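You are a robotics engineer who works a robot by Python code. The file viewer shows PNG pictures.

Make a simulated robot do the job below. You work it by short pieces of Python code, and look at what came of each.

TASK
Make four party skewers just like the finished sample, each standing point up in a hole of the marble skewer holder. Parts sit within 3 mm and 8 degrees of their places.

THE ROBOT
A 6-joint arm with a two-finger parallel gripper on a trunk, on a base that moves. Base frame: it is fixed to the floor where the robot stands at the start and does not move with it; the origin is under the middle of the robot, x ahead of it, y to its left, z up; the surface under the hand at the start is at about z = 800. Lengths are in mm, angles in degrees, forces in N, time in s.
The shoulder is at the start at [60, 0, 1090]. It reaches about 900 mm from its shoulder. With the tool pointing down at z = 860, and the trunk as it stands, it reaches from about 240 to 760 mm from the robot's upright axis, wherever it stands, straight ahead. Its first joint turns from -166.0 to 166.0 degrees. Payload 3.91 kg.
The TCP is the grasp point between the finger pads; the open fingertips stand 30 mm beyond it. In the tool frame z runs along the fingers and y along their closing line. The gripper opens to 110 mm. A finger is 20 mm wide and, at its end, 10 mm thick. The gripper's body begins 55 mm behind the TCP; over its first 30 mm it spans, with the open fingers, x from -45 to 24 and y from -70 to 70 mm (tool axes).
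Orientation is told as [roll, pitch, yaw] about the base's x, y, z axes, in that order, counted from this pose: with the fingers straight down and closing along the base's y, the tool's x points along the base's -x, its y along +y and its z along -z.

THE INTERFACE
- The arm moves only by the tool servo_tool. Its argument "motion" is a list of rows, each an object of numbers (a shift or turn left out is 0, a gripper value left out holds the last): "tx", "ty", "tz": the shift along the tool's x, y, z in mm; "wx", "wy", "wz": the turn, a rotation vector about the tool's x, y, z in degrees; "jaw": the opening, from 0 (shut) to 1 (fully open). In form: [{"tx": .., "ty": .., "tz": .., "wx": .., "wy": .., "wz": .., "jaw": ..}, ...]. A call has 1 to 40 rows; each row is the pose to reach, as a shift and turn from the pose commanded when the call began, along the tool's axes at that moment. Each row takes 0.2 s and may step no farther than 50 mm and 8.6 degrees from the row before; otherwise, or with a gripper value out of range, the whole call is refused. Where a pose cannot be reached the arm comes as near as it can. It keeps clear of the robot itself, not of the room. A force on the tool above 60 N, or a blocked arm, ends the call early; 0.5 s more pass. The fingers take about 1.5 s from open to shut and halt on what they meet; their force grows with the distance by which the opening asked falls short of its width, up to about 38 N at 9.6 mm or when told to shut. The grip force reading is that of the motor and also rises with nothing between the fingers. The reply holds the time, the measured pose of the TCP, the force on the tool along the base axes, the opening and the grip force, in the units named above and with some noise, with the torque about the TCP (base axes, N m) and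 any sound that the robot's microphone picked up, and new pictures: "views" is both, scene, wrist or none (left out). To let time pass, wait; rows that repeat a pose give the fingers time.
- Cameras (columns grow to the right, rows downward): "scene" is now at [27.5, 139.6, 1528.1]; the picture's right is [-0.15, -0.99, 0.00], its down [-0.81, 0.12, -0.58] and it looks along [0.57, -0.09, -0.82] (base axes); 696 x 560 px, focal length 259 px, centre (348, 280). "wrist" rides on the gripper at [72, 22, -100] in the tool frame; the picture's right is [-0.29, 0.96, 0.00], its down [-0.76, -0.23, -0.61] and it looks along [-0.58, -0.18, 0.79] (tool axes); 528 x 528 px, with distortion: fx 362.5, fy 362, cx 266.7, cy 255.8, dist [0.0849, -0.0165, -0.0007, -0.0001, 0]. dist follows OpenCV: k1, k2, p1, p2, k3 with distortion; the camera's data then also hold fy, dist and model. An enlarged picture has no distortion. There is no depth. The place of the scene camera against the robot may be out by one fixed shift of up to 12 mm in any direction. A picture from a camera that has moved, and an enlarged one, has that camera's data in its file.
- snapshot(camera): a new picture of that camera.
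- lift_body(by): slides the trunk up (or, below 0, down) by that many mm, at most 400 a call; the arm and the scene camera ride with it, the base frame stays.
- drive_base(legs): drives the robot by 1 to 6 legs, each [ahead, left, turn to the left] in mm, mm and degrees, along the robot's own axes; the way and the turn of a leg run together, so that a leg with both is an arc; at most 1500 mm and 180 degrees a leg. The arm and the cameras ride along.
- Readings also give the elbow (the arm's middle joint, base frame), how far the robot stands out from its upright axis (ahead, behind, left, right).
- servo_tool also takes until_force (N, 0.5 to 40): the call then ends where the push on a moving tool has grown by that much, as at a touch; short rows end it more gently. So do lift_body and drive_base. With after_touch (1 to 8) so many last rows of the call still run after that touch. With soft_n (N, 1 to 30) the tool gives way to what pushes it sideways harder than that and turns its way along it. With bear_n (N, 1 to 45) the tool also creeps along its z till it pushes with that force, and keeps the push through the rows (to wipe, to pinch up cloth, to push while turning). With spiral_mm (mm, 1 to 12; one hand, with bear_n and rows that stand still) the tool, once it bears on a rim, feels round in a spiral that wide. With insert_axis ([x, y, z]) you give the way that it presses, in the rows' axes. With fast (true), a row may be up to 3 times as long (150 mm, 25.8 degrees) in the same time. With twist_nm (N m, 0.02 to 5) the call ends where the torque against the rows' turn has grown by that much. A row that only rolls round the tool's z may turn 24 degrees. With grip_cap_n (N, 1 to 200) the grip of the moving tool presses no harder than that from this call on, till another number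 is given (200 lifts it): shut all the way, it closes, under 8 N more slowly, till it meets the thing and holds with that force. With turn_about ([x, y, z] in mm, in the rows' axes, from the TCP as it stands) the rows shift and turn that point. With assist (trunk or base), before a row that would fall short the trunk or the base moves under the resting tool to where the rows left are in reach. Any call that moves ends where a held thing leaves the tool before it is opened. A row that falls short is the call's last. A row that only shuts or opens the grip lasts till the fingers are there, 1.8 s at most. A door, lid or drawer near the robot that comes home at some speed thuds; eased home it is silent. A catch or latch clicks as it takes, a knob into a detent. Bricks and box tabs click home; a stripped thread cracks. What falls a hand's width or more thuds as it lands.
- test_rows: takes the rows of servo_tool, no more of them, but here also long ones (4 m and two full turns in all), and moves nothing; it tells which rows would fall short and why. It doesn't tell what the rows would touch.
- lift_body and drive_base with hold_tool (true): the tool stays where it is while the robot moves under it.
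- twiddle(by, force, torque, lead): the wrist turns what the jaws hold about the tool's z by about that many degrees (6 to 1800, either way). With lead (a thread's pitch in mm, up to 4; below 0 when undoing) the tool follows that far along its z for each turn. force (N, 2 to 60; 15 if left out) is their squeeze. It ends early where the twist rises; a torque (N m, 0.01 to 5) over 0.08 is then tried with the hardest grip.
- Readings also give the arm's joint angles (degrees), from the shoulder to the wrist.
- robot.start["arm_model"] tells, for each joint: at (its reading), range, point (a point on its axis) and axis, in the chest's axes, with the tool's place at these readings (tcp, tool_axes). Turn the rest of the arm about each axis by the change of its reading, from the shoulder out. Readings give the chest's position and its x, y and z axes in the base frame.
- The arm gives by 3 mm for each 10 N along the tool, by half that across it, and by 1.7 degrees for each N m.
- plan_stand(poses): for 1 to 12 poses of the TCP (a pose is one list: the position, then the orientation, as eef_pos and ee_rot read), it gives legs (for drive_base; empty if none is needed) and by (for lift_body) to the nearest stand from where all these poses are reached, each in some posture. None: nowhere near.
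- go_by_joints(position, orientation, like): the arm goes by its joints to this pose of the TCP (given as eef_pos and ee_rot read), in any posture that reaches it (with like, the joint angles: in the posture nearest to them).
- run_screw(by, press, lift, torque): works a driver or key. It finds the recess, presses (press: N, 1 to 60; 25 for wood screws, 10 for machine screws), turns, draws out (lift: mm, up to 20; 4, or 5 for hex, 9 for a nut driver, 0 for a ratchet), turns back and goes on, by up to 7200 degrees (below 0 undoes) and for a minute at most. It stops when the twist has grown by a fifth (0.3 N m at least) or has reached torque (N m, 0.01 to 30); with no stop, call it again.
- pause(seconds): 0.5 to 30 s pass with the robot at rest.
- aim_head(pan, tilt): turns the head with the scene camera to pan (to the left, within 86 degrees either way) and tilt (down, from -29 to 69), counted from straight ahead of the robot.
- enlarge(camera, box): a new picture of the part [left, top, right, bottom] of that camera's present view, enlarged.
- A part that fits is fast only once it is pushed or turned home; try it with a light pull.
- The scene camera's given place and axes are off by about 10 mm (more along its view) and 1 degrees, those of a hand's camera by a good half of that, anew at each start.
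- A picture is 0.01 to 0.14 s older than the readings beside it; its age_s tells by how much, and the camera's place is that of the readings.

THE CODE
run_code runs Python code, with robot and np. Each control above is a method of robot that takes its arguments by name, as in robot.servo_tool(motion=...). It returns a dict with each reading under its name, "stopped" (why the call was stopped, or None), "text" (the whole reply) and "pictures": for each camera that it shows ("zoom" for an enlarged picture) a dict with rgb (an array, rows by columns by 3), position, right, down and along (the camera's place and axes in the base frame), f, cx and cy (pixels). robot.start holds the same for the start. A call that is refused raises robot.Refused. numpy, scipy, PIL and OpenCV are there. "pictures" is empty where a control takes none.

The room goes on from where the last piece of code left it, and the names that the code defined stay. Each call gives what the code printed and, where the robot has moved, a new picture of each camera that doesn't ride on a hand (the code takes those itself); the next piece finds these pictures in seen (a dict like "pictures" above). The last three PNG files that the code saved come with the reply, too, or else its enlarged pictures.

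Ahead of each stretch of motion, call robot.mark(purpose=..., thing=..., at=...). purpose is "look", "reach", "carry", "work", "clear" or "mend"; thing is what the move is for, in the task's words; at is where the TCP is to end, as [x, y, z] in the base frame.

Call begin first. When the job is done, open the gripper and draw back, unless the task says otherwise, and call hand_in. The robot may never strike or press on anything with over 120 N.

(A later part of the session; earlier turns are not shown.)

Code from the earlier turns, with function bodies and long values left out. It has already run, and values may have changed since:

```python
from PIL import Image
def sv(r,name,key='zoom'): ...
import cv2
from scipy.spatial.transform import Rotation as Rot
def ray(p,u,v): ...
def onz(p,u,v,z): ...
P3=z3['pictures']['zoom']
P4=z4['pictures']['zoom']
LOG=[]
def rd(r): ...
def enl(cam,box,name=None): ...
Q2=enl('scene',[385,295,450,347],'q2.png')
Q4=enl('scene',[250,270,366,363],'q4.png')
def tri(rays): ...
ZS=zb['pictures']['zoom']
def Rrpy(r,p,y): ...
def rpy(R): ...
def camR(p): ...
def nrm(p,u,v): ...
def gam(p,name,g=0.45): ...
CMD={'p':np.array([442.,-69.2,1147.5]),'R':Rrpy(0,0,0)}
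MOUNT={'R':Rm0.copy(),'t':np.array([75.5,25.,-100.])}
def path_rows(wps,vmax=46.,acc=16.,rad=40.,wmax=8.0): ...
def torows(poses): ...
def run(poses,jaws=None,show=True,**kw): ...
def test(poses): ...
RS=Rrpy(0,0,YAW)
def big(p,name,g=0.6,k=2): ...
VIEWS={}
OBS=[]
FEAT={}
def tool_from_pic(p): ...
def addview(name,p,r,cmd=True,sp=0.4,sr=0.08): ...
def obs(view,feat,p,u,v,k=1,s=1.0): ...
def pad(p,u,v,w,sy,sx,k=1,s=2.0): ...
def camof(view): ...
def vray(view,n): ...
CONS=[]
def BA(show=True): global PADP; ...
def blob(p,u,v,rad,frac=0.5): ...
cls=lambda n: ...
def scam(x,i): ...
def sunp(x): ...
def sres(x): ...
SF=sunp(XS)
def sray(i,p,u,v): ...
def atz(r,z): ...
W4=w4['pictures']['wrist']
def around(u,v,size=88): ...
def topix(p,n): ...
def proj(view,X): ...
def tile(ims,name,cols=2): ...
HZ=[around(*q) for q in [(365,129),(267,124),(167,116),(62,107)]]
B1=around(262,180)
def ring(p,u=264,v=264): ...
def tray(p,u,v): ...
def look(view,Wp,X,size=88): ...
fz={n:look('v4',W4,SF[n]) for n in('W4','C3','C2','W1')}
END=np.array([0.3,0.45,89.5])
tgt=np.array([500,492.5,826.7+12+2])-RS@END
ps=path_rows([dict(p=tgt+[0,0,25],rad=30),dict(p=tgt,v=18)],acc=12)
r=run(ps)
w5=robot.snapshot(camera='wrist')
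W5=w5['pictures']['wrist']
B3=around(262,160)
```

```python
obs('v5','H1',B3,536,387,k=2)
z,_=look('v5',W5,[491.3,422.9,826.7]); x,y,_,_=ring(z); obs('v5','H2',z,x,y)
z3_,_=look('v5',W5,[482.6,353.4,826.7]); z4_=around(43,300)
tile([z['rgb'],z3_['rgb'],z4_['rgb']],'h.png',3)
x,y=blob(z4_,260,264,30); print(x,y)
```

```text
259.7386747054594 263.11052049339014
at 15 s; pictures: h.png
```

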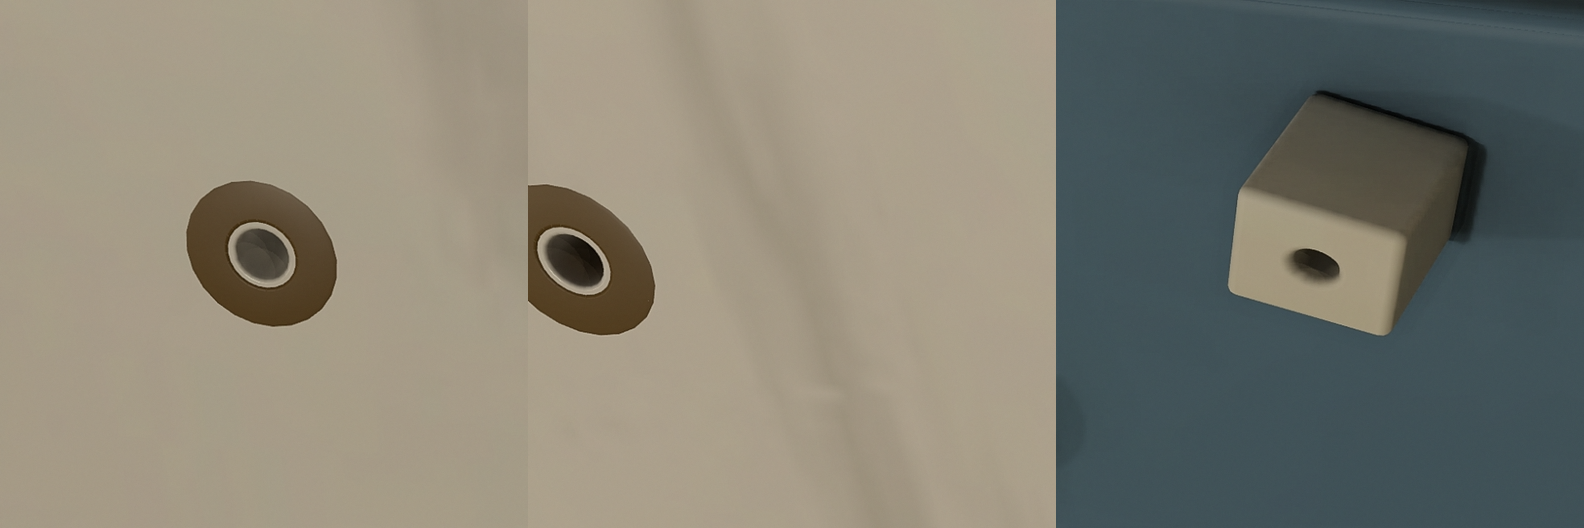

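```python
obs('v5','H3',z3_,46.5,260.5); obs('v5','W4',z4_,259,265.5)
FEAT['H4']=np.array([473.8,284,826.7])
for i in (2,3,4): CONS.append(('H1','H%d'%i,2,0.,0.05))
for i in (2,3,4): CONS.append(('rh1','rh%d'%i,2,0.,0.05))
for i in (1,2,3,4): CONS.append(('rh1','rc%d'%i,2,0.3,0.3))
BA()
for n in ('H1','H2','H3','H4','W4','rh1','rh2','rh3','rh4','rt1','rt2','rt3'): print(n,FEAT[n])
print([np.linalg.norm(FEAT['H%d'%i]-FEAT['H%d'%(i+1)]) for i in(1,2,3)],[np.linalg.norm(FEAT['rh%d'%i]-FEAT['rh%d'%(i+1)]) for i in(1,2,3)])
V=VIEWS['v5']
for z in (88,89.5,91):
    E=atz(tray(B3,543/2,521/2),z); print(E,V['p']+V['R']@E-FEAT['H1'])
```

```text
mount rot [ 0.06  0.24 -0.4 ] +- [0.16 0.14 0.11] t [  76.04   24.79 -101.73] +- [0.46 0.41 0.61] pad [ 0.79  9.88 30.01] rms 0.37 0.66
  v3 p [ 434.29 -249.87  899.52] -prior [-0.06 -0.46  0.04] -cmd [-0.11 -0.17  0.52] rpy [-0.08  0.02 12.94]
  v4 p [487.26 420.45 989.4 ] -prior [-0.26 -0.11 -0.19] -cmd [ 0.26  0.45 -0.6 ] rpy [-0.11  0.05 12.92]
  v5 p [500.79 492.91 930.09] -prior [0.26 0.11 0.19] -cmd [ 0.4   0.78 -0.11] rpy [-0.12  0.04 12.92]
H1 [500.03 492.51 824.57]
H2 [491.31 422.44 824.57]
H3 [482.64 352.47 824.57]
H4 [473.89 282.45 824.57]
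W4 [609.   318.89 827.89]
rh1 [ 433.68 -249.22  831.92]
rh2 [ 473.43 -249.96  831.92]
rh3 [ 513.   -250.69  831.92]
rh4 [ 552.47 -251.25  831.92]
rt1 [ 434.51 -249.1   919.2 ]
rt2 [ 474.39 -249.69  918.96]
rt3 [ 514.   -250.47  919.06]
[np.float64(70.61486930317675), np.float64(70.50118850274302), np.float64(70.56016473088745)] [np.float64(39.755449625369586), np.float64(39.58288650021846), np.float64(39.47450636321498)]
[ 1.05  0.59 88.  ] [-0.41  0.55 17.52]
[ 0.45  0.4  89.5 ] [ 0.21  0.49 16.02]
[-0.14  0.21 91.  ] [ 0.83  0.43 14.52]
at 15 s; pictures: none, as the robot has not moved
```

```python
for zH_ in (824.6,826.7):
    s4=atz(vray('v4',nrm(HZ[0],318,193)),zH_); s5=atz(vray('v5',nrm(B3,741/2,425/2)),zH_); s5b=atz(vray('v5',nrm(B3,1050/2,424/2)),zH_)
    h=atz(vray('v5',nrm(B3,536/2,387/2)),zH_)
    for z in (87,89.5,92,94):
        E=atz(tray(B3,543/2,521/2),z); e4=VIEWS['v4']['p']+VIEWS['v4']['R']@E; e5=VIEWS['v5']['p']+VIEWS['v5']['R']@E
        a=s4+[0.3,2.8,0]-e4; b=s5+[0.3,2.8,0]-e5
        print(zH_,z,'slopes',a[:2]/-a[2],b[:2]/-b[2],'end-hole',e5-h)
    print('shadow dir',(s5b-s5)/(s5b-s5)[1])
```

```text
824.6 87 slopes [0.08 1.03] [0.2  0.65] end-hole [-0.8   0.59 18.49]
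824.6 89.5 slopes [0.07 1.06] [0.16 0.76] end-hole [ 0.23  0.5  15.99]
824.6 92 slopes [0.06 1.1 ] [0.11 0.91] end-hole [ 1.27  0.4  13.49]
824.6 94 slopes [0.05 1.13] [0.06 1.08] end-hole [ 2.09  0.32 11.49]
shadow dir [0.06 1.   0.  ]
826.7 87 slopes [0.08 1.05] [0.17 0.74] end-hole [-0.    0.51 16.39]
826.7 89.5 slopes [0.07 1.09] [0.13 0.88] end-hole [ 1.03  0.42 13.89]
826.7 92 slopes [0.05 1.13] [0.06 1.08] end-hole [ 2.07  0.32 11.39]
826.7 94 slopes [0.04 1.16] [-0.01  1.32] end-hole [2.89 0.25 9.39]
shadow dir [0.06 1.   0.  ]
at 15 s; pictures: none, as the robot has not moved
```

```python
def line(p0,p1,step):
    p0=np.array(p0,float);p1=np.array(p1,float); n=max(int(np.ceil(np.linalg.norm(p1-p0)/step)),1)
    return [(p0+(p1-p0)*(i+1)/n,CMD['R'].copy()) for i in range(n)]
def sync(r):
    if r['stopped']:
        CMD['p'][2]=r['eef_pos'][2]; LOG[-1]['cmd_p']=CMD['p'].copy()
p1=CMD['p']+[-1.8,-0.35,-4]
ps=line(CMD['p'],p1,5)+line(p1,p1+[0,0,-30],2.5)
r=run(ps,until_force=4); sync(r); print(CMD['p'])
w6=robot.snapshot(camera='wrist'); W6=w6['pictures']['wrist']
B4=around(262,180); big(B4,'b4.png',0.6)
```

```text
t 17.9 rows 13 stopped stopped in row 13: the force on the tool changed by as much as was asked; the commanded pose now lies on the row's line, as far along as the tool got | pos [500.0, 492.3, 900.1] d [1.41 0.52 3.9 ] rot [-0.2, 0.1, 12.8] F [-0.7, 0.6, 0.8] T [0.02, 0.07, 0.02] w 3.0 g 23.7 chest z 1090.1
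    ["joints allow a turn about the tool's z of: [140.0, -190.0]", "stopped in row 13: the force on the tool changed by as much as was asked; the commanded pose now lies on the row's line, as far along as the tool got"]
[498.59 491.78 900.1 ]
at 18 s; pictures: scene, b4.png
```

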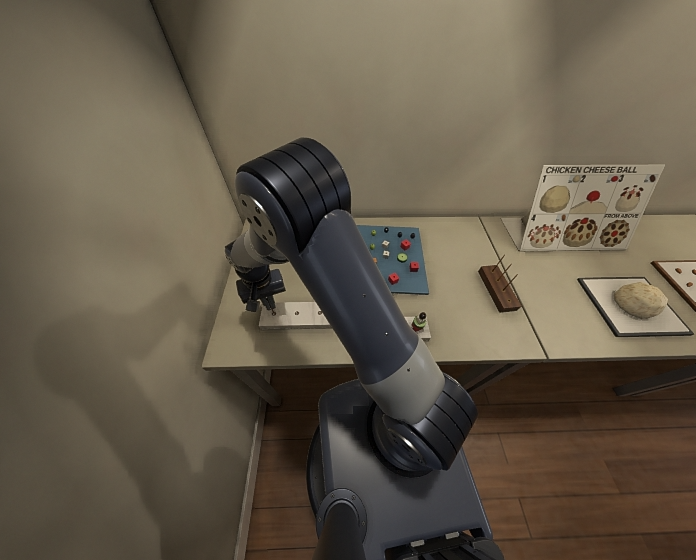

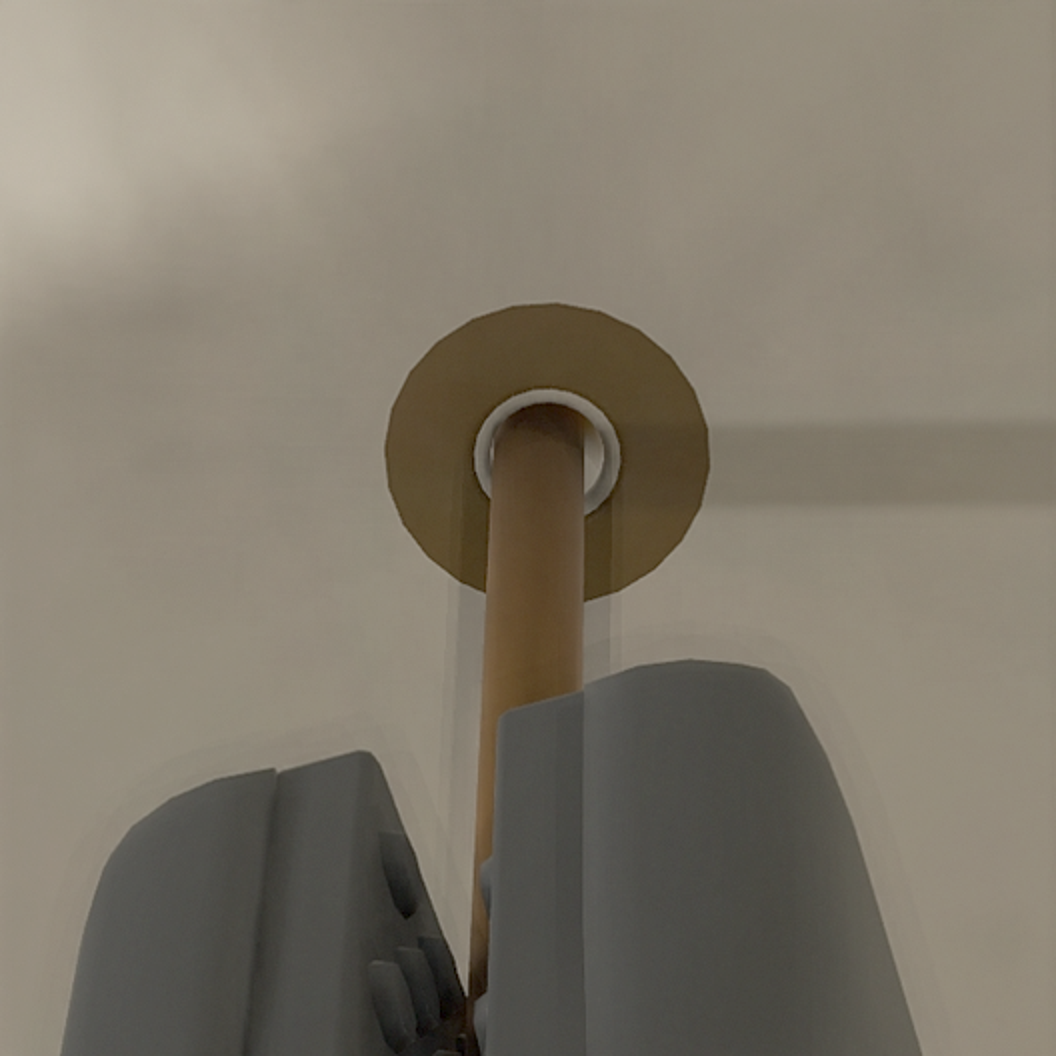

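```python
addview('v6',W6,r,cmd=False,sp=0.45)
obs('v6','H1',B4,548,453,k=2)
z,_=look('v6',W6,FEAT['H2']); x,y,_,_=ring(z); obs('v6','H2',z,x,y)
z4_,uv=look('v6',W6,FEAT['W4']); print(uv)
tile([z['rgb'],z4_['rgb']],'h.png',2)
def vert_h(ray_,foot):
    o,d=ray_; t=np.dot(foot[:2]-o[:2],d[:2])/np.dot(d[:2],d[:2]); X=o+t*d; return X[2]-foot[2],np.linalg.norm(X[:2]-foot[:2])
for i,p,c1,c3,tp in((0,ZS,(193,190),(503,451),(348,106)),(1,Q2,(199,236),(490,457),(422,184))):
    for zz in (826,830):
        a=atz(sray(i,p,*c1),zz); b=atz(sray(i,p,*c3),zz); print(zz,'diag',np.linalg.norm(a-b)/2**.5,vert_h(sray(i,p,*tp),(a+b)/2))
print('sample base thick',vert_h(sray(0,ZS,197,507),atz(sray(0,ZS,196,457),828)),vert_h(sray(1,Q2,220,501),atz(sray(1,Q2,238,464),828)))
print('holder thick',vert_h(sray(1,Q4,634,349),atz(sray(1,Q4,636,325),828)),vert_h(sray(0,P4,629,332),atz(sray(0,P4,621,308),828)))
print('rack thick',vert_h(sray(0,P3,305,471),atz(sray(0,P3,320,443),831)), 'rack tip',vert_h(sray(0,P3,415,293),atz(sray(0,P3,362,398),831)))
BA(); print(FEAT['H1'],FEAT['H2'],W6['position'])
```

```text
(np.float64(22.712442588800286), np.float64(333.19247264776527))
826 diag 69.36033584803236 (np.float64(91.69803120859842), np.float64(0.20739697493008888))
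830 diag 68.96599538194188 (np.float64(91.17669226287012), np.float64(0.20621784252306918))
826 diag 68.65286646305623 (np.float64(91.31847225060915), np.float64(0.1027187024959301))
830 diag 68.26286203508486 (np.float64(90.79970864512325), np.float64(0.10213517625917615))
sample base thick (np.float64(-25.529126338379115), np.float64(0.49679319742853145)) (np.float64(-25.44139058753092), np.float64(0.04824735478452395))
holder thick (np.float64(-27.405309839757592), np.float64(0.09650088813165848)) (np.float64(-25.544373115538065), np.float64(0.34303254855333265))
rack thick (np.float64(-27.69885195417214), np.float64(0.0932554667057998)) rack tip (np.float64(88.93663478587928), np.float64(1.6732634080902864))
mount rot [ 0.03  0.26 -0.38] +- [0.15 0.13 0.11] t [  76.14   24.75 -101.68] +- [0.45 0.39 0.61] pad [ 0.79  9.88 30.01] rms 0.37 0.66
  v4 p [487.36 420.58 989.44] -prior [-0.16  0.02 -0.15] -cmd [ 0.36  0.58 -0.56] rpy [-0.1   0.04 12.93]
  v5 p [500.92 492.9  930.35] -prior [0.39 0.09 0.45] -cmd [0.53 0.77 0.15] rpy [-0.14  0.04 12.92]
  v6 p [499.69 492.24 898.69] -prior [-0.27 -0.15 -0.34] -cmd None rpy [-0.18  0.1  12.84]
[499.96 492.56 825.52] [491.26 422.69 825.52] [424.9 498.2 998. ]
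at 18 s; pictures: h.png
```

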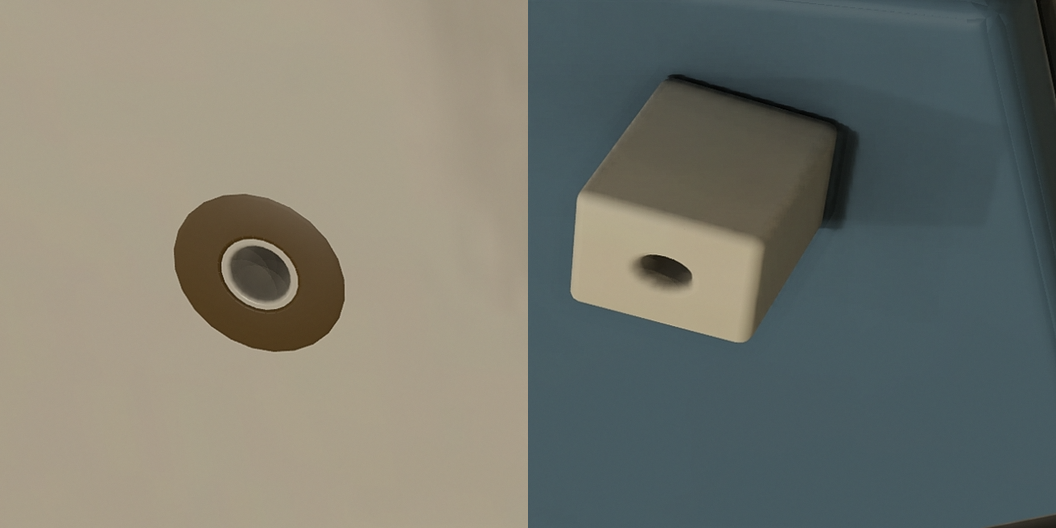

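```python
obs('v6','W4',z4_,133,272.5)
CMD['p'][2]=898.8
robot.mark(purpose='clear',thing='skewer',at=[498.6,491.8,970])
ps=[(CMD['p'].copy(),CMD['R'].copy())]+path_rows([dict(p=CMD['p']+[0,0,71],v=30)])
r=run(ps,{0:26})
w7=robot.snapshot(camera='wrist'); W7=w7['pictures']['wrist']; addview('v7',W7,r); sv(w7,'w7.png','wrist')
B5=around(262,165,100); big(B5,'b5.png',0.6)
```

```text
t 19.7 rows 6 stopped None | pos [498.9, 491.8, 971.6] d [0.31 0.02 1.8 ] rot [-0.2, 0.1, 12.8] F [0.3, 0.1, 0.0] T [-0.02, 0.0, 0.01] w 25.5 g 0.0 chest z 1090.1
    ["joints allow a turn about the tool's z of: [140.0, -190.0]"]
at 20 s; pictures: scene, w7.png, b5.png
```

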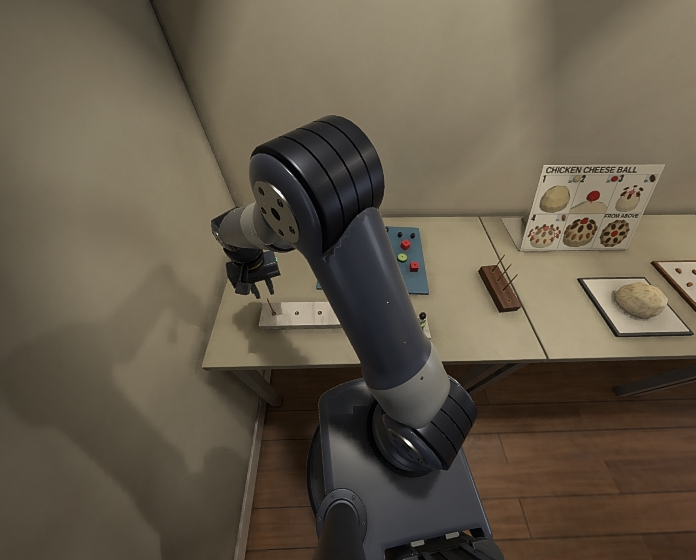

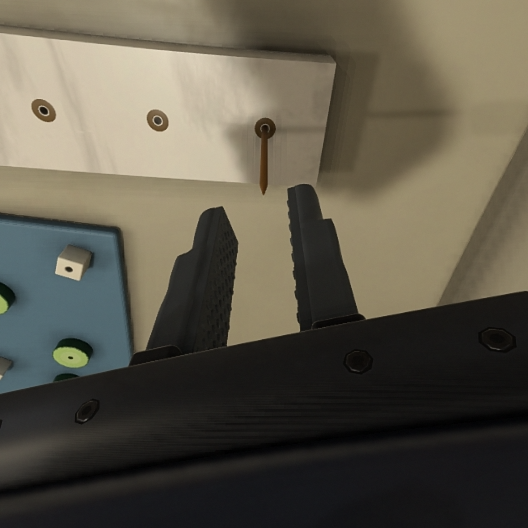

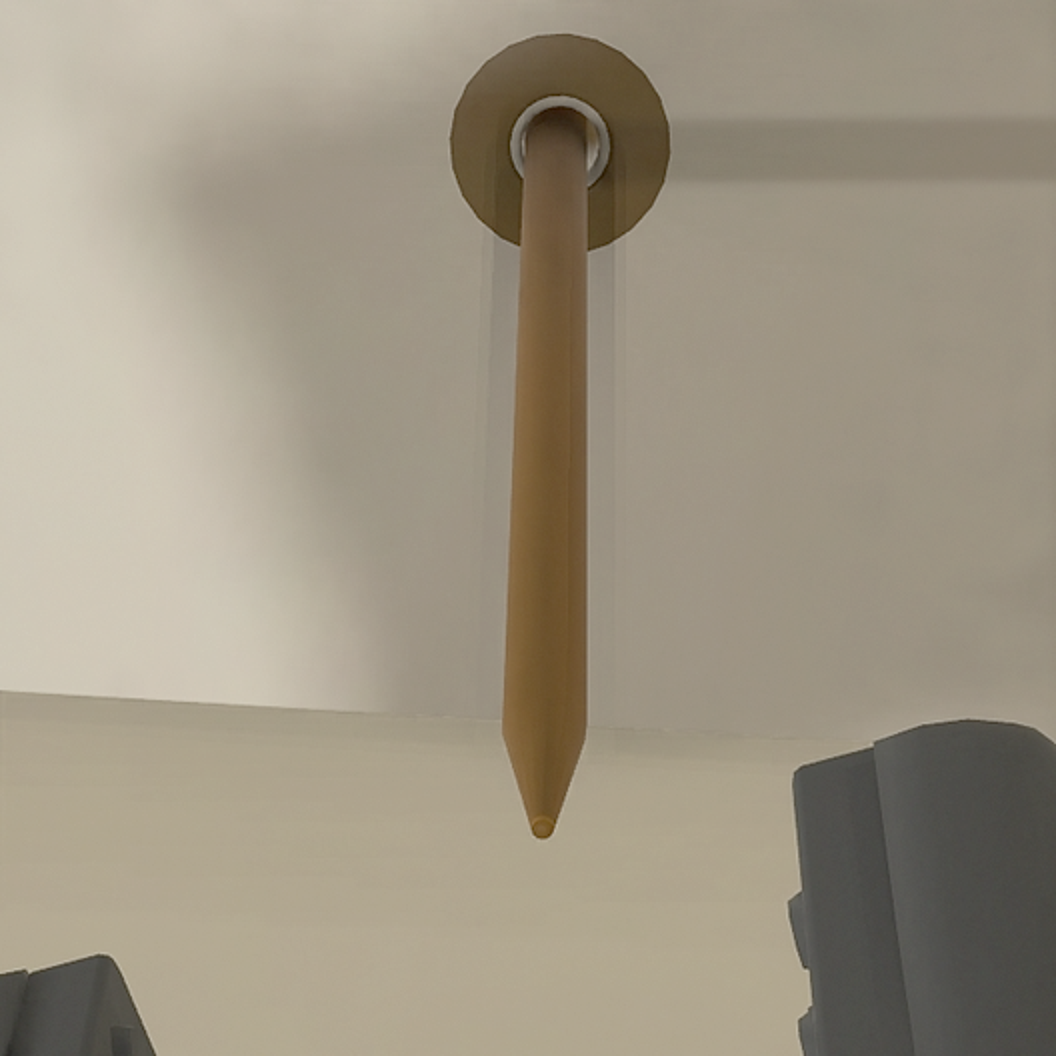

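```python
obs('v7','H1',B5,560,143,k=2); obs('v7','T1',B5,542,828,k=2)
for n in ('H2','H3'):
    z,_=look('v7',W7,FEAT[n]); x,y,_,_=ring(z); obs('v7',n,z,x,y)
def holefit(p,u,v,R=40):
    """centre of a dark elliptical hole in a bright face near (u,v)"""
    g=cv2.GaussianBlur(p['rgb'].astype(np.float32).max(2),(0,0),0.8)
    x0,y0=max(int(u-R),0),max(int(v-R),0); s=g[y0:int(v+R),x0:int(u+R)]
    hi=np.percentile(s,65); m=(s<0.72*hi).astype(np.uint8)
    cs,_=cv2.findContours(m,cv2.RETR_EXTERNAL,cv2.CHAIN_APPROX_NONE)
    cs=[c for c in cs if len(c)>15 and c[:,0].min()>0 and c[:,0,0].max()<s.shape[1]-1 and c[:,0,1].max()<s.shape[0]-1]
    if not cs: return None
    c=max(cs,key=cv2.contourArea); (x,y),(a,b),an=cv2.fitEllipse(cv2.convexHull(c) if len(cv2.convexHull(c))>8 else c)
    return x+x0+.5,y+y0+.5,a,b
def fpos(n): return FEAT[n] if n in FEAT else SF[n]+[4.5,3,-5.5]
def lookfood(view,Wp,names,R=45,add=True,fname='f.png'):
    ims=[];out={}
    for n in names:
        uv=topix(Wp,proj(view,fpos(n)))
        if not(4<uv[0]<524 and 4<uv[1]<390-0.19*uv[0]): continue
        z=around(*uv); u,v=topix(z,proj(view,fpos(n))); h=holefit(z,u,v,R)
        if h is not None: h=holefit(z,h[0],h[1],max(h[2],h[3])*0.85) or h
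        im=z['rgb'].copy(); cv2.putText(im,n,(10,40),0,1.2,(255,255,255),2); cv2.drawMarker(im,(int(u),int(v)),(0,255,255),cv2.MARKER_TILTED_CROSS,10,1)
        if h is not None:
            cv2.drawMarker(im,(int(h[0]),int(h[1])),(255,0,255),cv2.MARKER_CROSS,14,1)
            if add: obs(view,n,z,h[0],h[1],s=1.5)
        out[n]=(z,h); ims.append(im); print(n,'pred',round(u,1),round(v,1),'found',None if h is None else np.round(h,1))
    if ims: tile(ims,fname,min(3,len(ims)))
    return out
o_=lookfood('v7',W7,['W4','C2'])
BA(); print(FEAT['H1'],FEAT['H2'],FEAT['W4'],FEAT['C2'])
for zz in (914,916,918): print(atz(vray('v7',nrm(B5,271,414)),zz))
def fetch_skewer(x,y):
    robot.mark(purpose='reach',thing='skewer',at=[x,y,899])
    c=CMD['p']; ps=path_rows([dict(p=[c[0],c[1]-80,1005],rad=60),dict(p=[x,y,1005],rad=45),dict(p=[x,y,899],v=25)])
    ps=ps+[ps[-1]]
    return run(ps,{len(ps)-1:0},grip_cap_n=25)
r=fetch_skewer(474.6,-249.9)
w8=robot.snapshot(camera='wrist'); W8=w8['pictures']['wrist']; addview('v8',W8,r)
A4=enl('wrist',[200,110,330,240]); big(A4,'a4.png',0.55)
```

```text
W4 pred 261.0 265.7 found [254.  265.4  30.   46.9]
C2 pred 261.3 263.8 found [258.5 274.1  17.7  31.7]
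mount rot [ 0.01  0.33 -0.37] +- [0.15 0.13 0.11] t [  76.24   24.59 -101.67] +- [0.45 0.39 0.61] pad [ 0.79  9.89 30.01] rms 0.37 0.67
  v5 p [500.7  492.99 930.6 ] -prior [0.17 0.19 0.7 ] -cmd [0.31 0.86 0.4 ] rpy [-0.19  0.02 12.87]
  v6 p [499.61 492.2  898.7 ] -prior [-0.34 -0.19 -0.33] -cmd None rpy [-0.15  0.13 12.9 ]
  v7 p [499.26 491.63 969.87] -prior [ 0.51 -0.04 -0.36] -cmd [ 0.67 -0.14  0.07] rpy [-0.04  0.06 12.9 ]
[499.8  492.62 825.72] [491.14 422.77 825.72] [607.88 319.9  829.75] [733.79 269.83 821.64]
[501.96 492.02 914.  ]
[500.92 492.1  916.  ]
[499.87 492.19 918.  ]
t 26.3 rows 24 stopped None | pos [474.7, -252.2, 899.9] d [ 0.1 -2.3  0.9] rot [0.0, 0.0, 12.9] F [-0.7, -0.5, 2.1] T [-0.02, 0.03, -0.01] w 2.9 g 23.9 chest z 1091.7
    ["joints allow a turn about the tool's z of: [230.0, -100.0]"]
at 27 s; pictures: scene, f.png, a4.png
```

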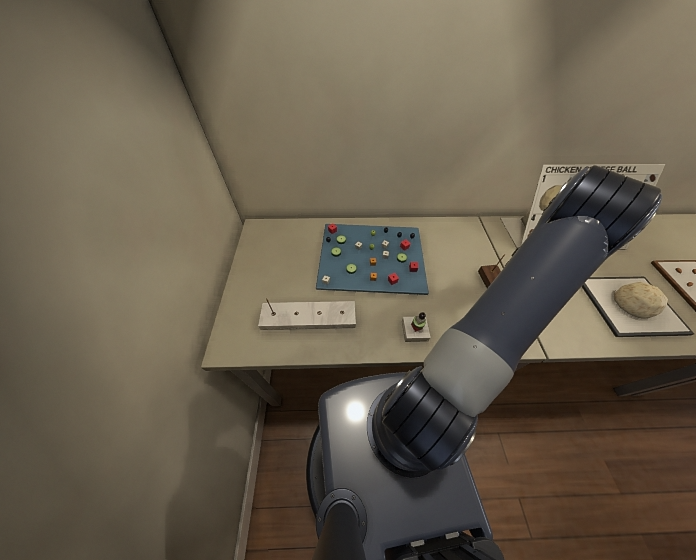

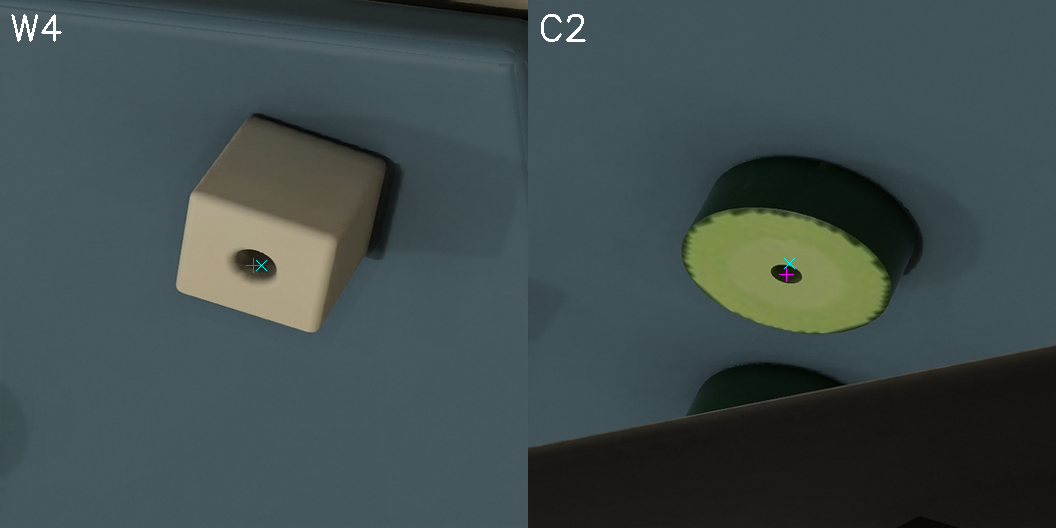

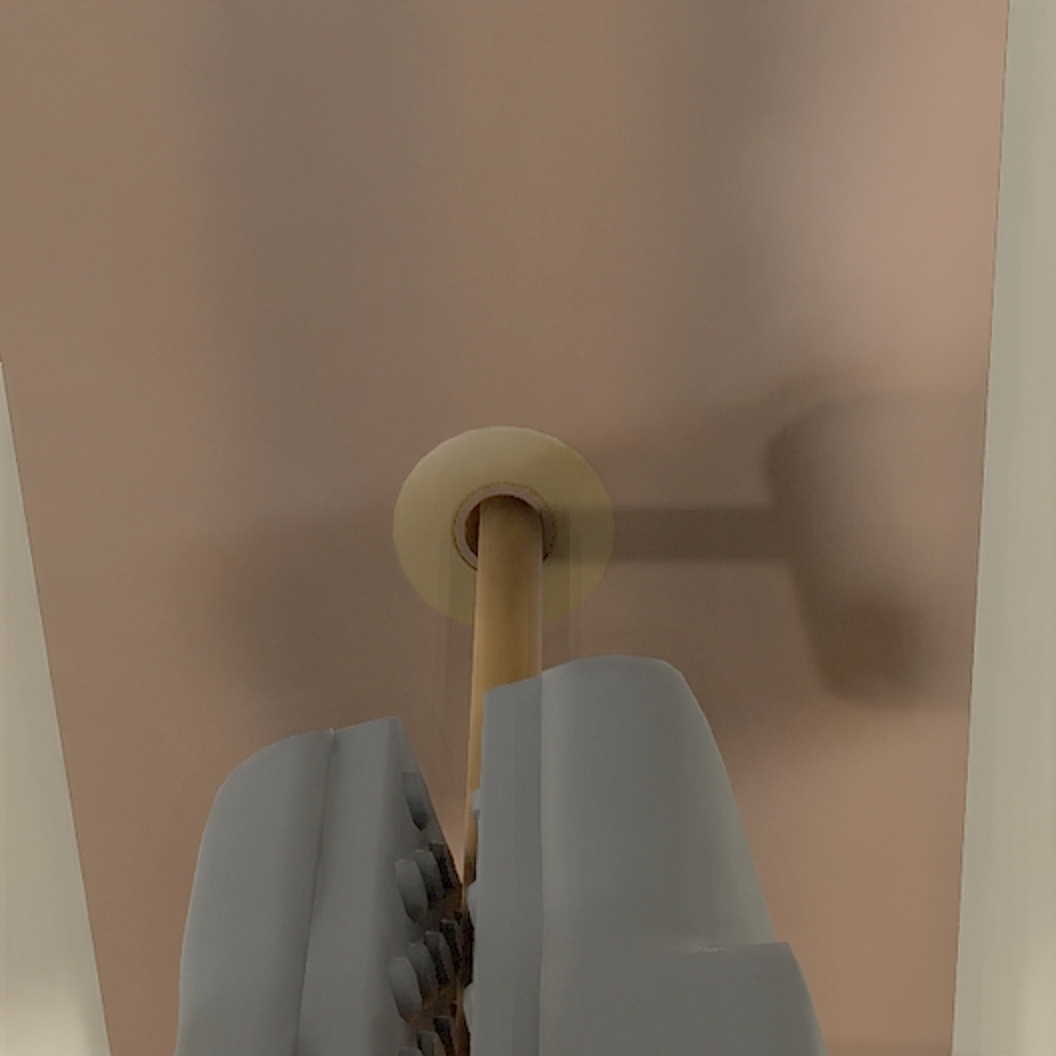

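```python
obs('v8','rh2',A4,504,527,k=2)
def carry_skewer(x,y):
    robot.mark(purpose='carry',thing='skewer',at=[x,y,898.5])
    c=CMD['p']; ps=path_rows([dict(p=[c[0],c[1],932],v=16,rad=0),dict(p=[c[0],c[1],1025],rad=70),dict(p=[x,y-60,1025],rad=100),dict(p=[x,y,975],rad=25),dict(p=[x,y,929],v=22)])
    return run(ps)
r=carry_skewer(490.5,422.3)
w9=robot.snapshot(camera='wrist'); W9=w9['pictures']['wrist']; addview('v9',W9,r); sv(w9,'w9.png','wrist')
B6=around(262,160); big(B6,'b6.png',0.6)
```

```text
t 32.2 rows 23 stopped None | pos [490.8, 422.3, 930.0] d [0.3 0.  1. ] rot [-0.1, -0.1, 12.9] F [0.4, 0.8, -0.3] T [-0.04, -0.04, -0.03] w 2.9 g 23.7 chest z 1090.1
    ["joints allow a turn about the tool's z of: [150.0, -190.0]"]
at 32 s; pictures: scene, w9.png, b6.png
```

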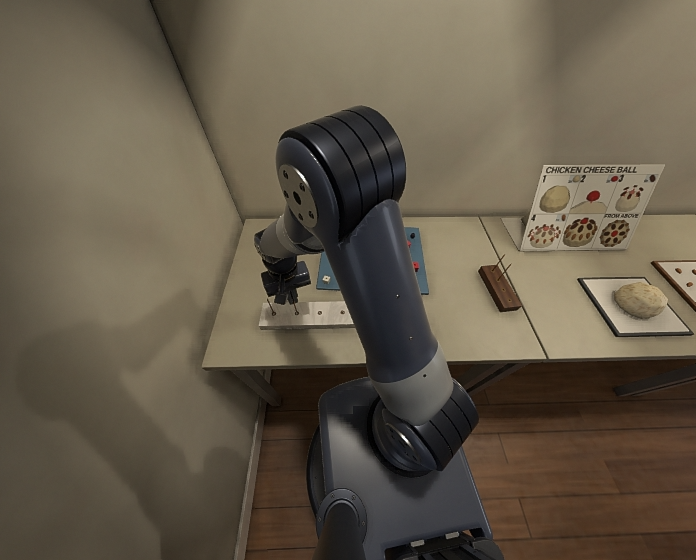

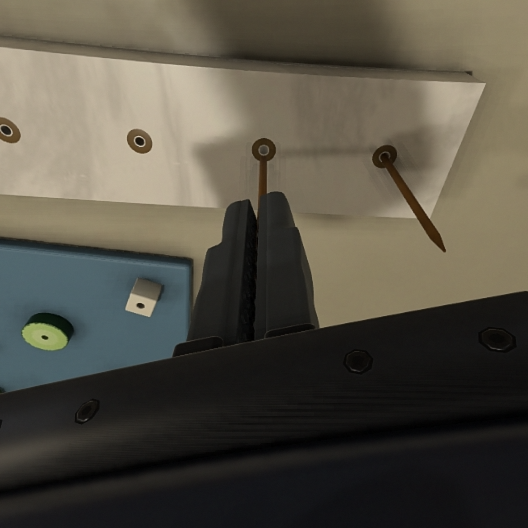

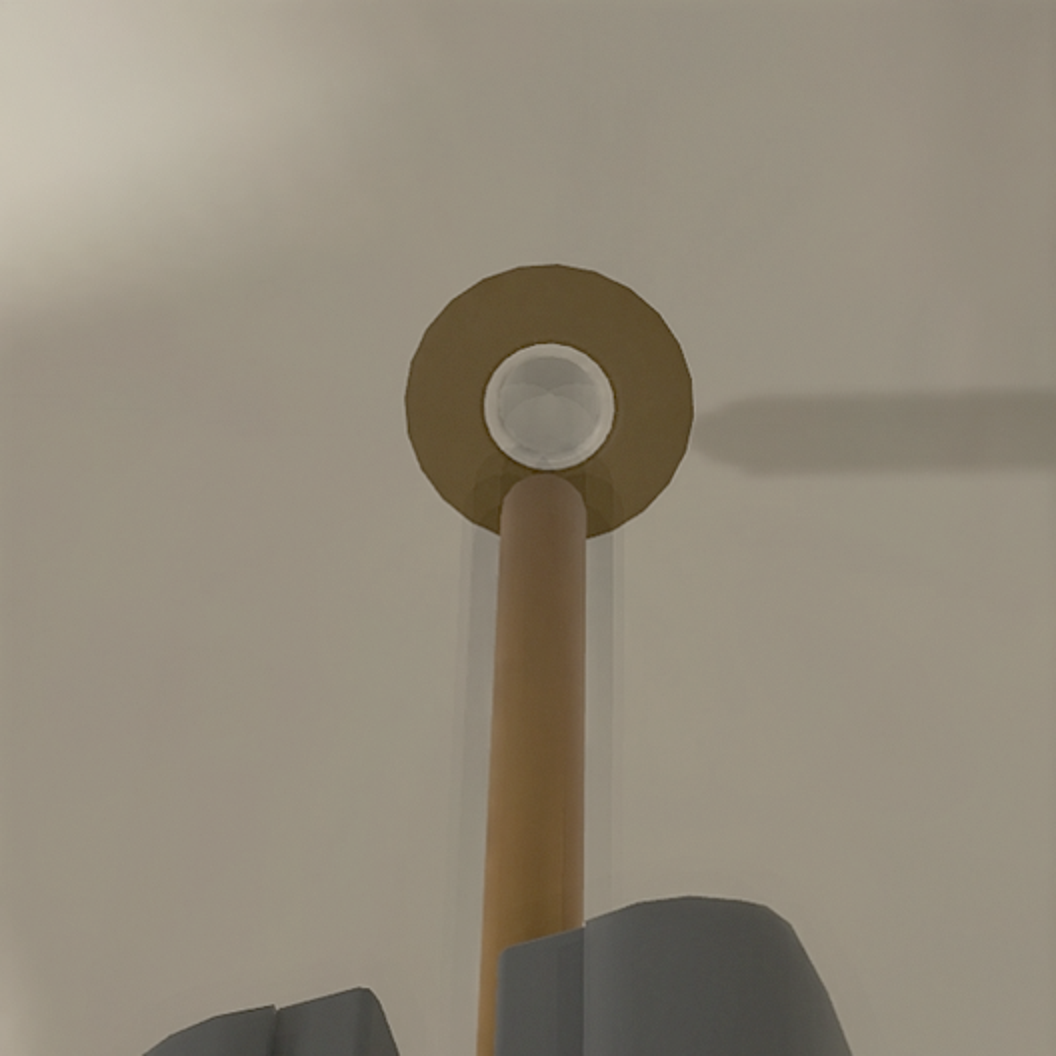

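```python
obs('v9','H2',B6,549,404,k=2)
z,_=look('v9',W9,FEAT['H3']); x,y,_,_=ring(z); obs('v9','H3',z,x,y)
zt=around(440,245); zh=around(385,157); zh4=around(20,130)
o_=lookfood('v9',W9,['W4','C3'])
tile([zt['rgb'],zh['rgb'],zh4['rgb']],'h.png',3)
p1=CMD['p']+[-1.6,0.15,-4]
ps=line(CMD['p'],p1,5)+line(p1,[p1[0],p1[1],896.5],2.9)
r=run(ps,until_force=4); sync(r); print(CMD['p'])
w10=robot.snapshot(camera='wrist'); W10=w10['pictures']['wrist']; print(tool_from_pic(W10)[0])
B7=around(262,180); big(B7,'b7.png',0.6,1)
```

```text
W4 pred 259.7 262.4 found [258.5 260.8  31.6  48.7]
C3 pred 260.0 264.9 found [254.5 271.7  22.5  41.2]
t 35.1 rows 11 stopped stopped in row 11: the force on the tool changed by as much as was asked; the commanded pose now lies on the row's line, as far along as the tool got | pos [488.9, 423.1, 900.7] d [0.   0.65 4.2 ] rot [-0.1, -0.1, 12.9] F [-0.2, -0.1, 1.2] T [0.01, 0.07, 0.01] w 2.9 g 23.6 chest z 1090.1
    ["joints allow a turn about the tool's z of: [150.0, -190.0]", "stopped in row 11: the force on the tool changed by as much as was asked; the commanded pose now lies on the row's line, as far along as the tool got"]
[488.9  422.45 900.7 ]
[490.07 423.21 900.58]
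at 35 s; pictures: scene, f.png, h.png, b7.png
```

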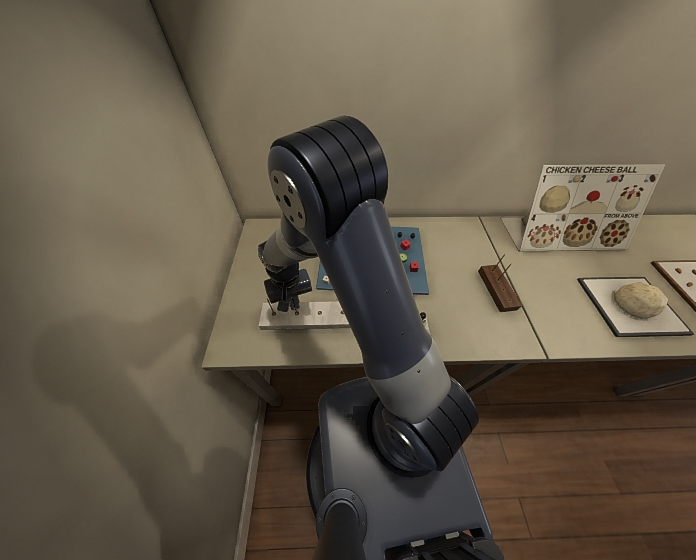

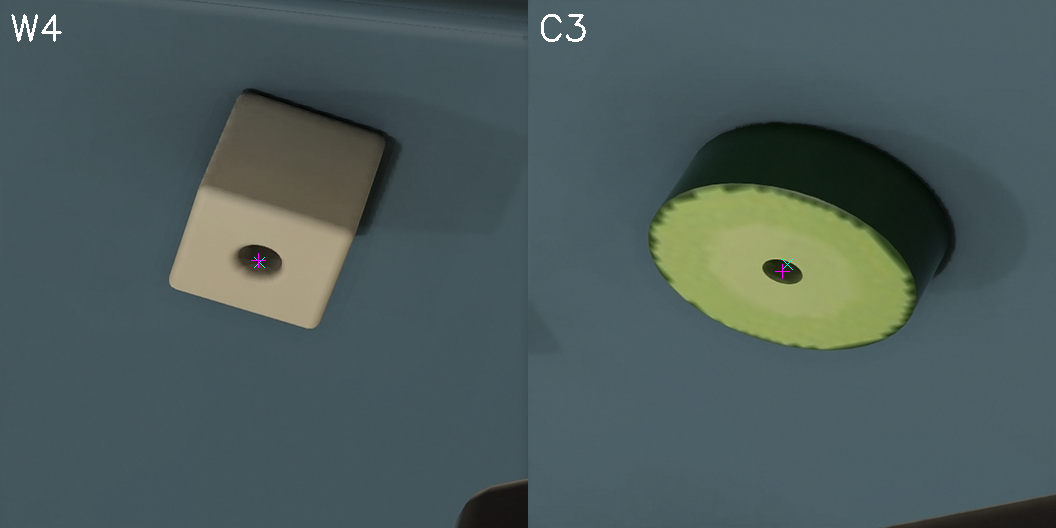

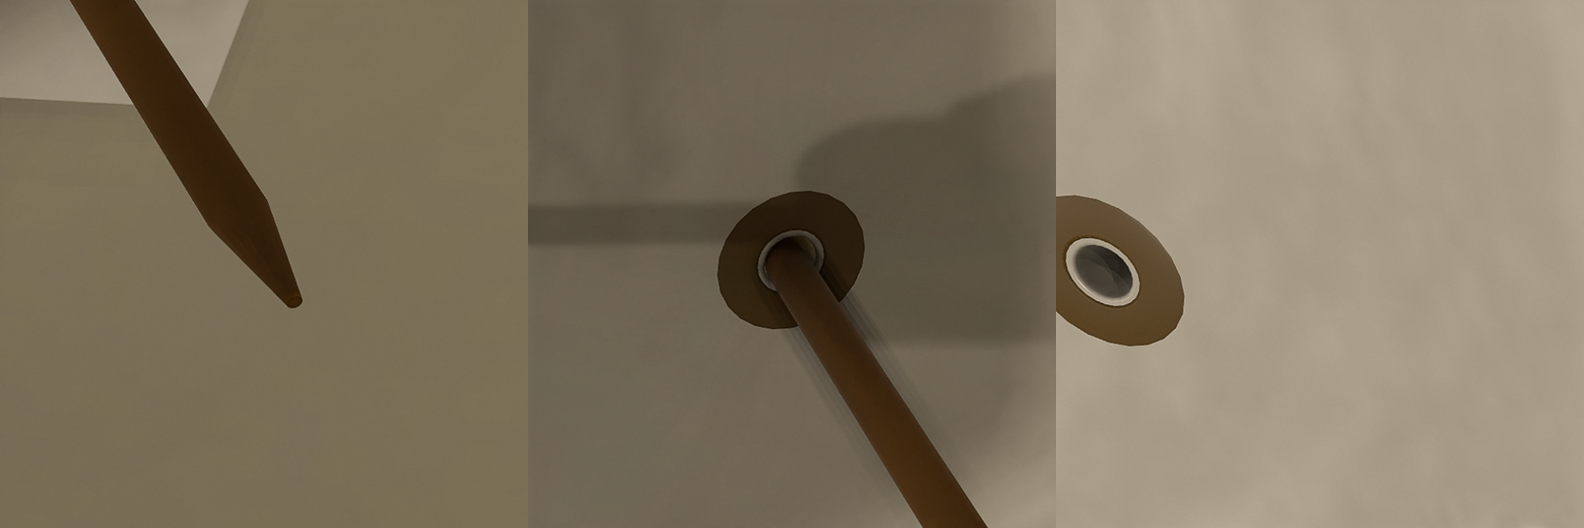

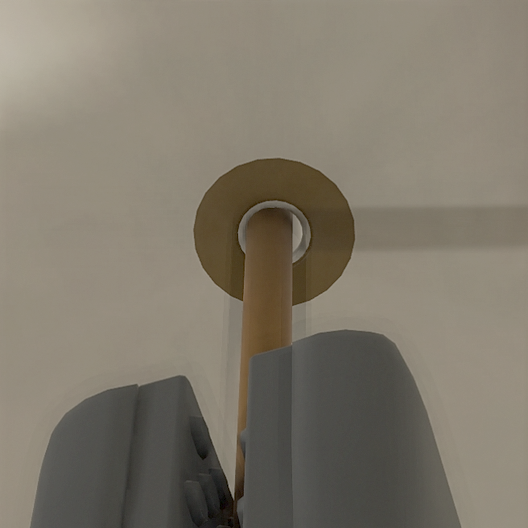

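```python
obs('v9','T1',zt,293.5,299.5); obs('v9','H1',zh,263,260); obs('v9','H4',zh4,46.5,271)
def addview(name,p,r,cmd=True,sp=0.4,sr=0.07):
    pp,Rp=tool_from_pic(p); pe=np.array(r['eef_pos']); Re=Rrpy(*r['ee_rot'])
    ps=[pp,pe];Rs=[Rp,Re];w=[1,1];wr=[1,2]
    if cmd: ps.append(CMD['p'].copy());Rs.append(CMD['R'].copy());w.append(2.);wr.append(0.3)
    VIEWS[name]=dict(p0=np.average(ps,axis=0,weights=w),R0=Rot.from_matrix(Rs).mean(wr).as_matrix(),sp=sp,sr=sr,pic=pp,eef=pe,cmd=CMD['p'].copy() if cmd else None,Rpic=Rp,Rcmd=CMD['R'].copy(),Re=Re)
    v=VIEWS[name]; v['p']=v['p0'].copy(); v['R']=v['R0'].copy()
NV=[10]
def view(r,name=None,**kw):
    NV[0]+=1; n='v%d'%NV[0]; w=robot.snapshot(camera='wrist'); Wp=w['pictures']['wrist']; addview(n,Wp,r,**kw)
    if name: sv(w,name,'wrist')
    return n,Wp
def release_skewer():
    c=CMD['p'].copy(); robot.mark(purpose='clear',thing='skewer',at=[c[0],c[1],970])
    return run([(c,CMD['R'].copy())]+path_rows([dict(p=[c[0],c[1],970],v=30)]),{0:26})
CMD['p'][2]=900.2
r=release_skewer(); vn,Wp=view(r,'w.png')
B8=around(262,165,100); zt,_=look(vn,Wp,[499.8,492.3,917]); zh,_=look(vn,Wp,FEAT['H1'])
tile([B8['rgb'],zt['rgb'],zh['rgb']],'h.png',3)
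for n in ('H3','H4'):
    z,_=look(vn,Wp,FEAT[n]); x,y,_,_=ring(z); obs(vn,n,z,x,y)
o_=lookfood(vn,Wp,['W4','C3','C2','W1'])
```

```text
t 37.2 rows 6 stopped None | pos [488.3, 422.2, 971.3] d [-0.6  -0.25  1.3 ] rot [-0.1, 0.0, 12.9] F [-0.1, -0.4, 0.6] T [-0.01, 0.01, 0.01] w 25.9 g 0.0 chest z 1090.1
    ["joints allow a turn about the tool's z of: [150.0, -190.0]"]
W4 pred 261.2 263.4 found [257.6 260.6  30.6  42.9]
C3 pred 259.9 261.1 found [252.1 266.   22.2  36.7]
C2 pred 261.9 266.2 found None
W1 pred 260.0 264.7 found [255.1 274.2  17.5  35. ]
at 37 s; pictures: scene, w.png, h.png, f.png
```

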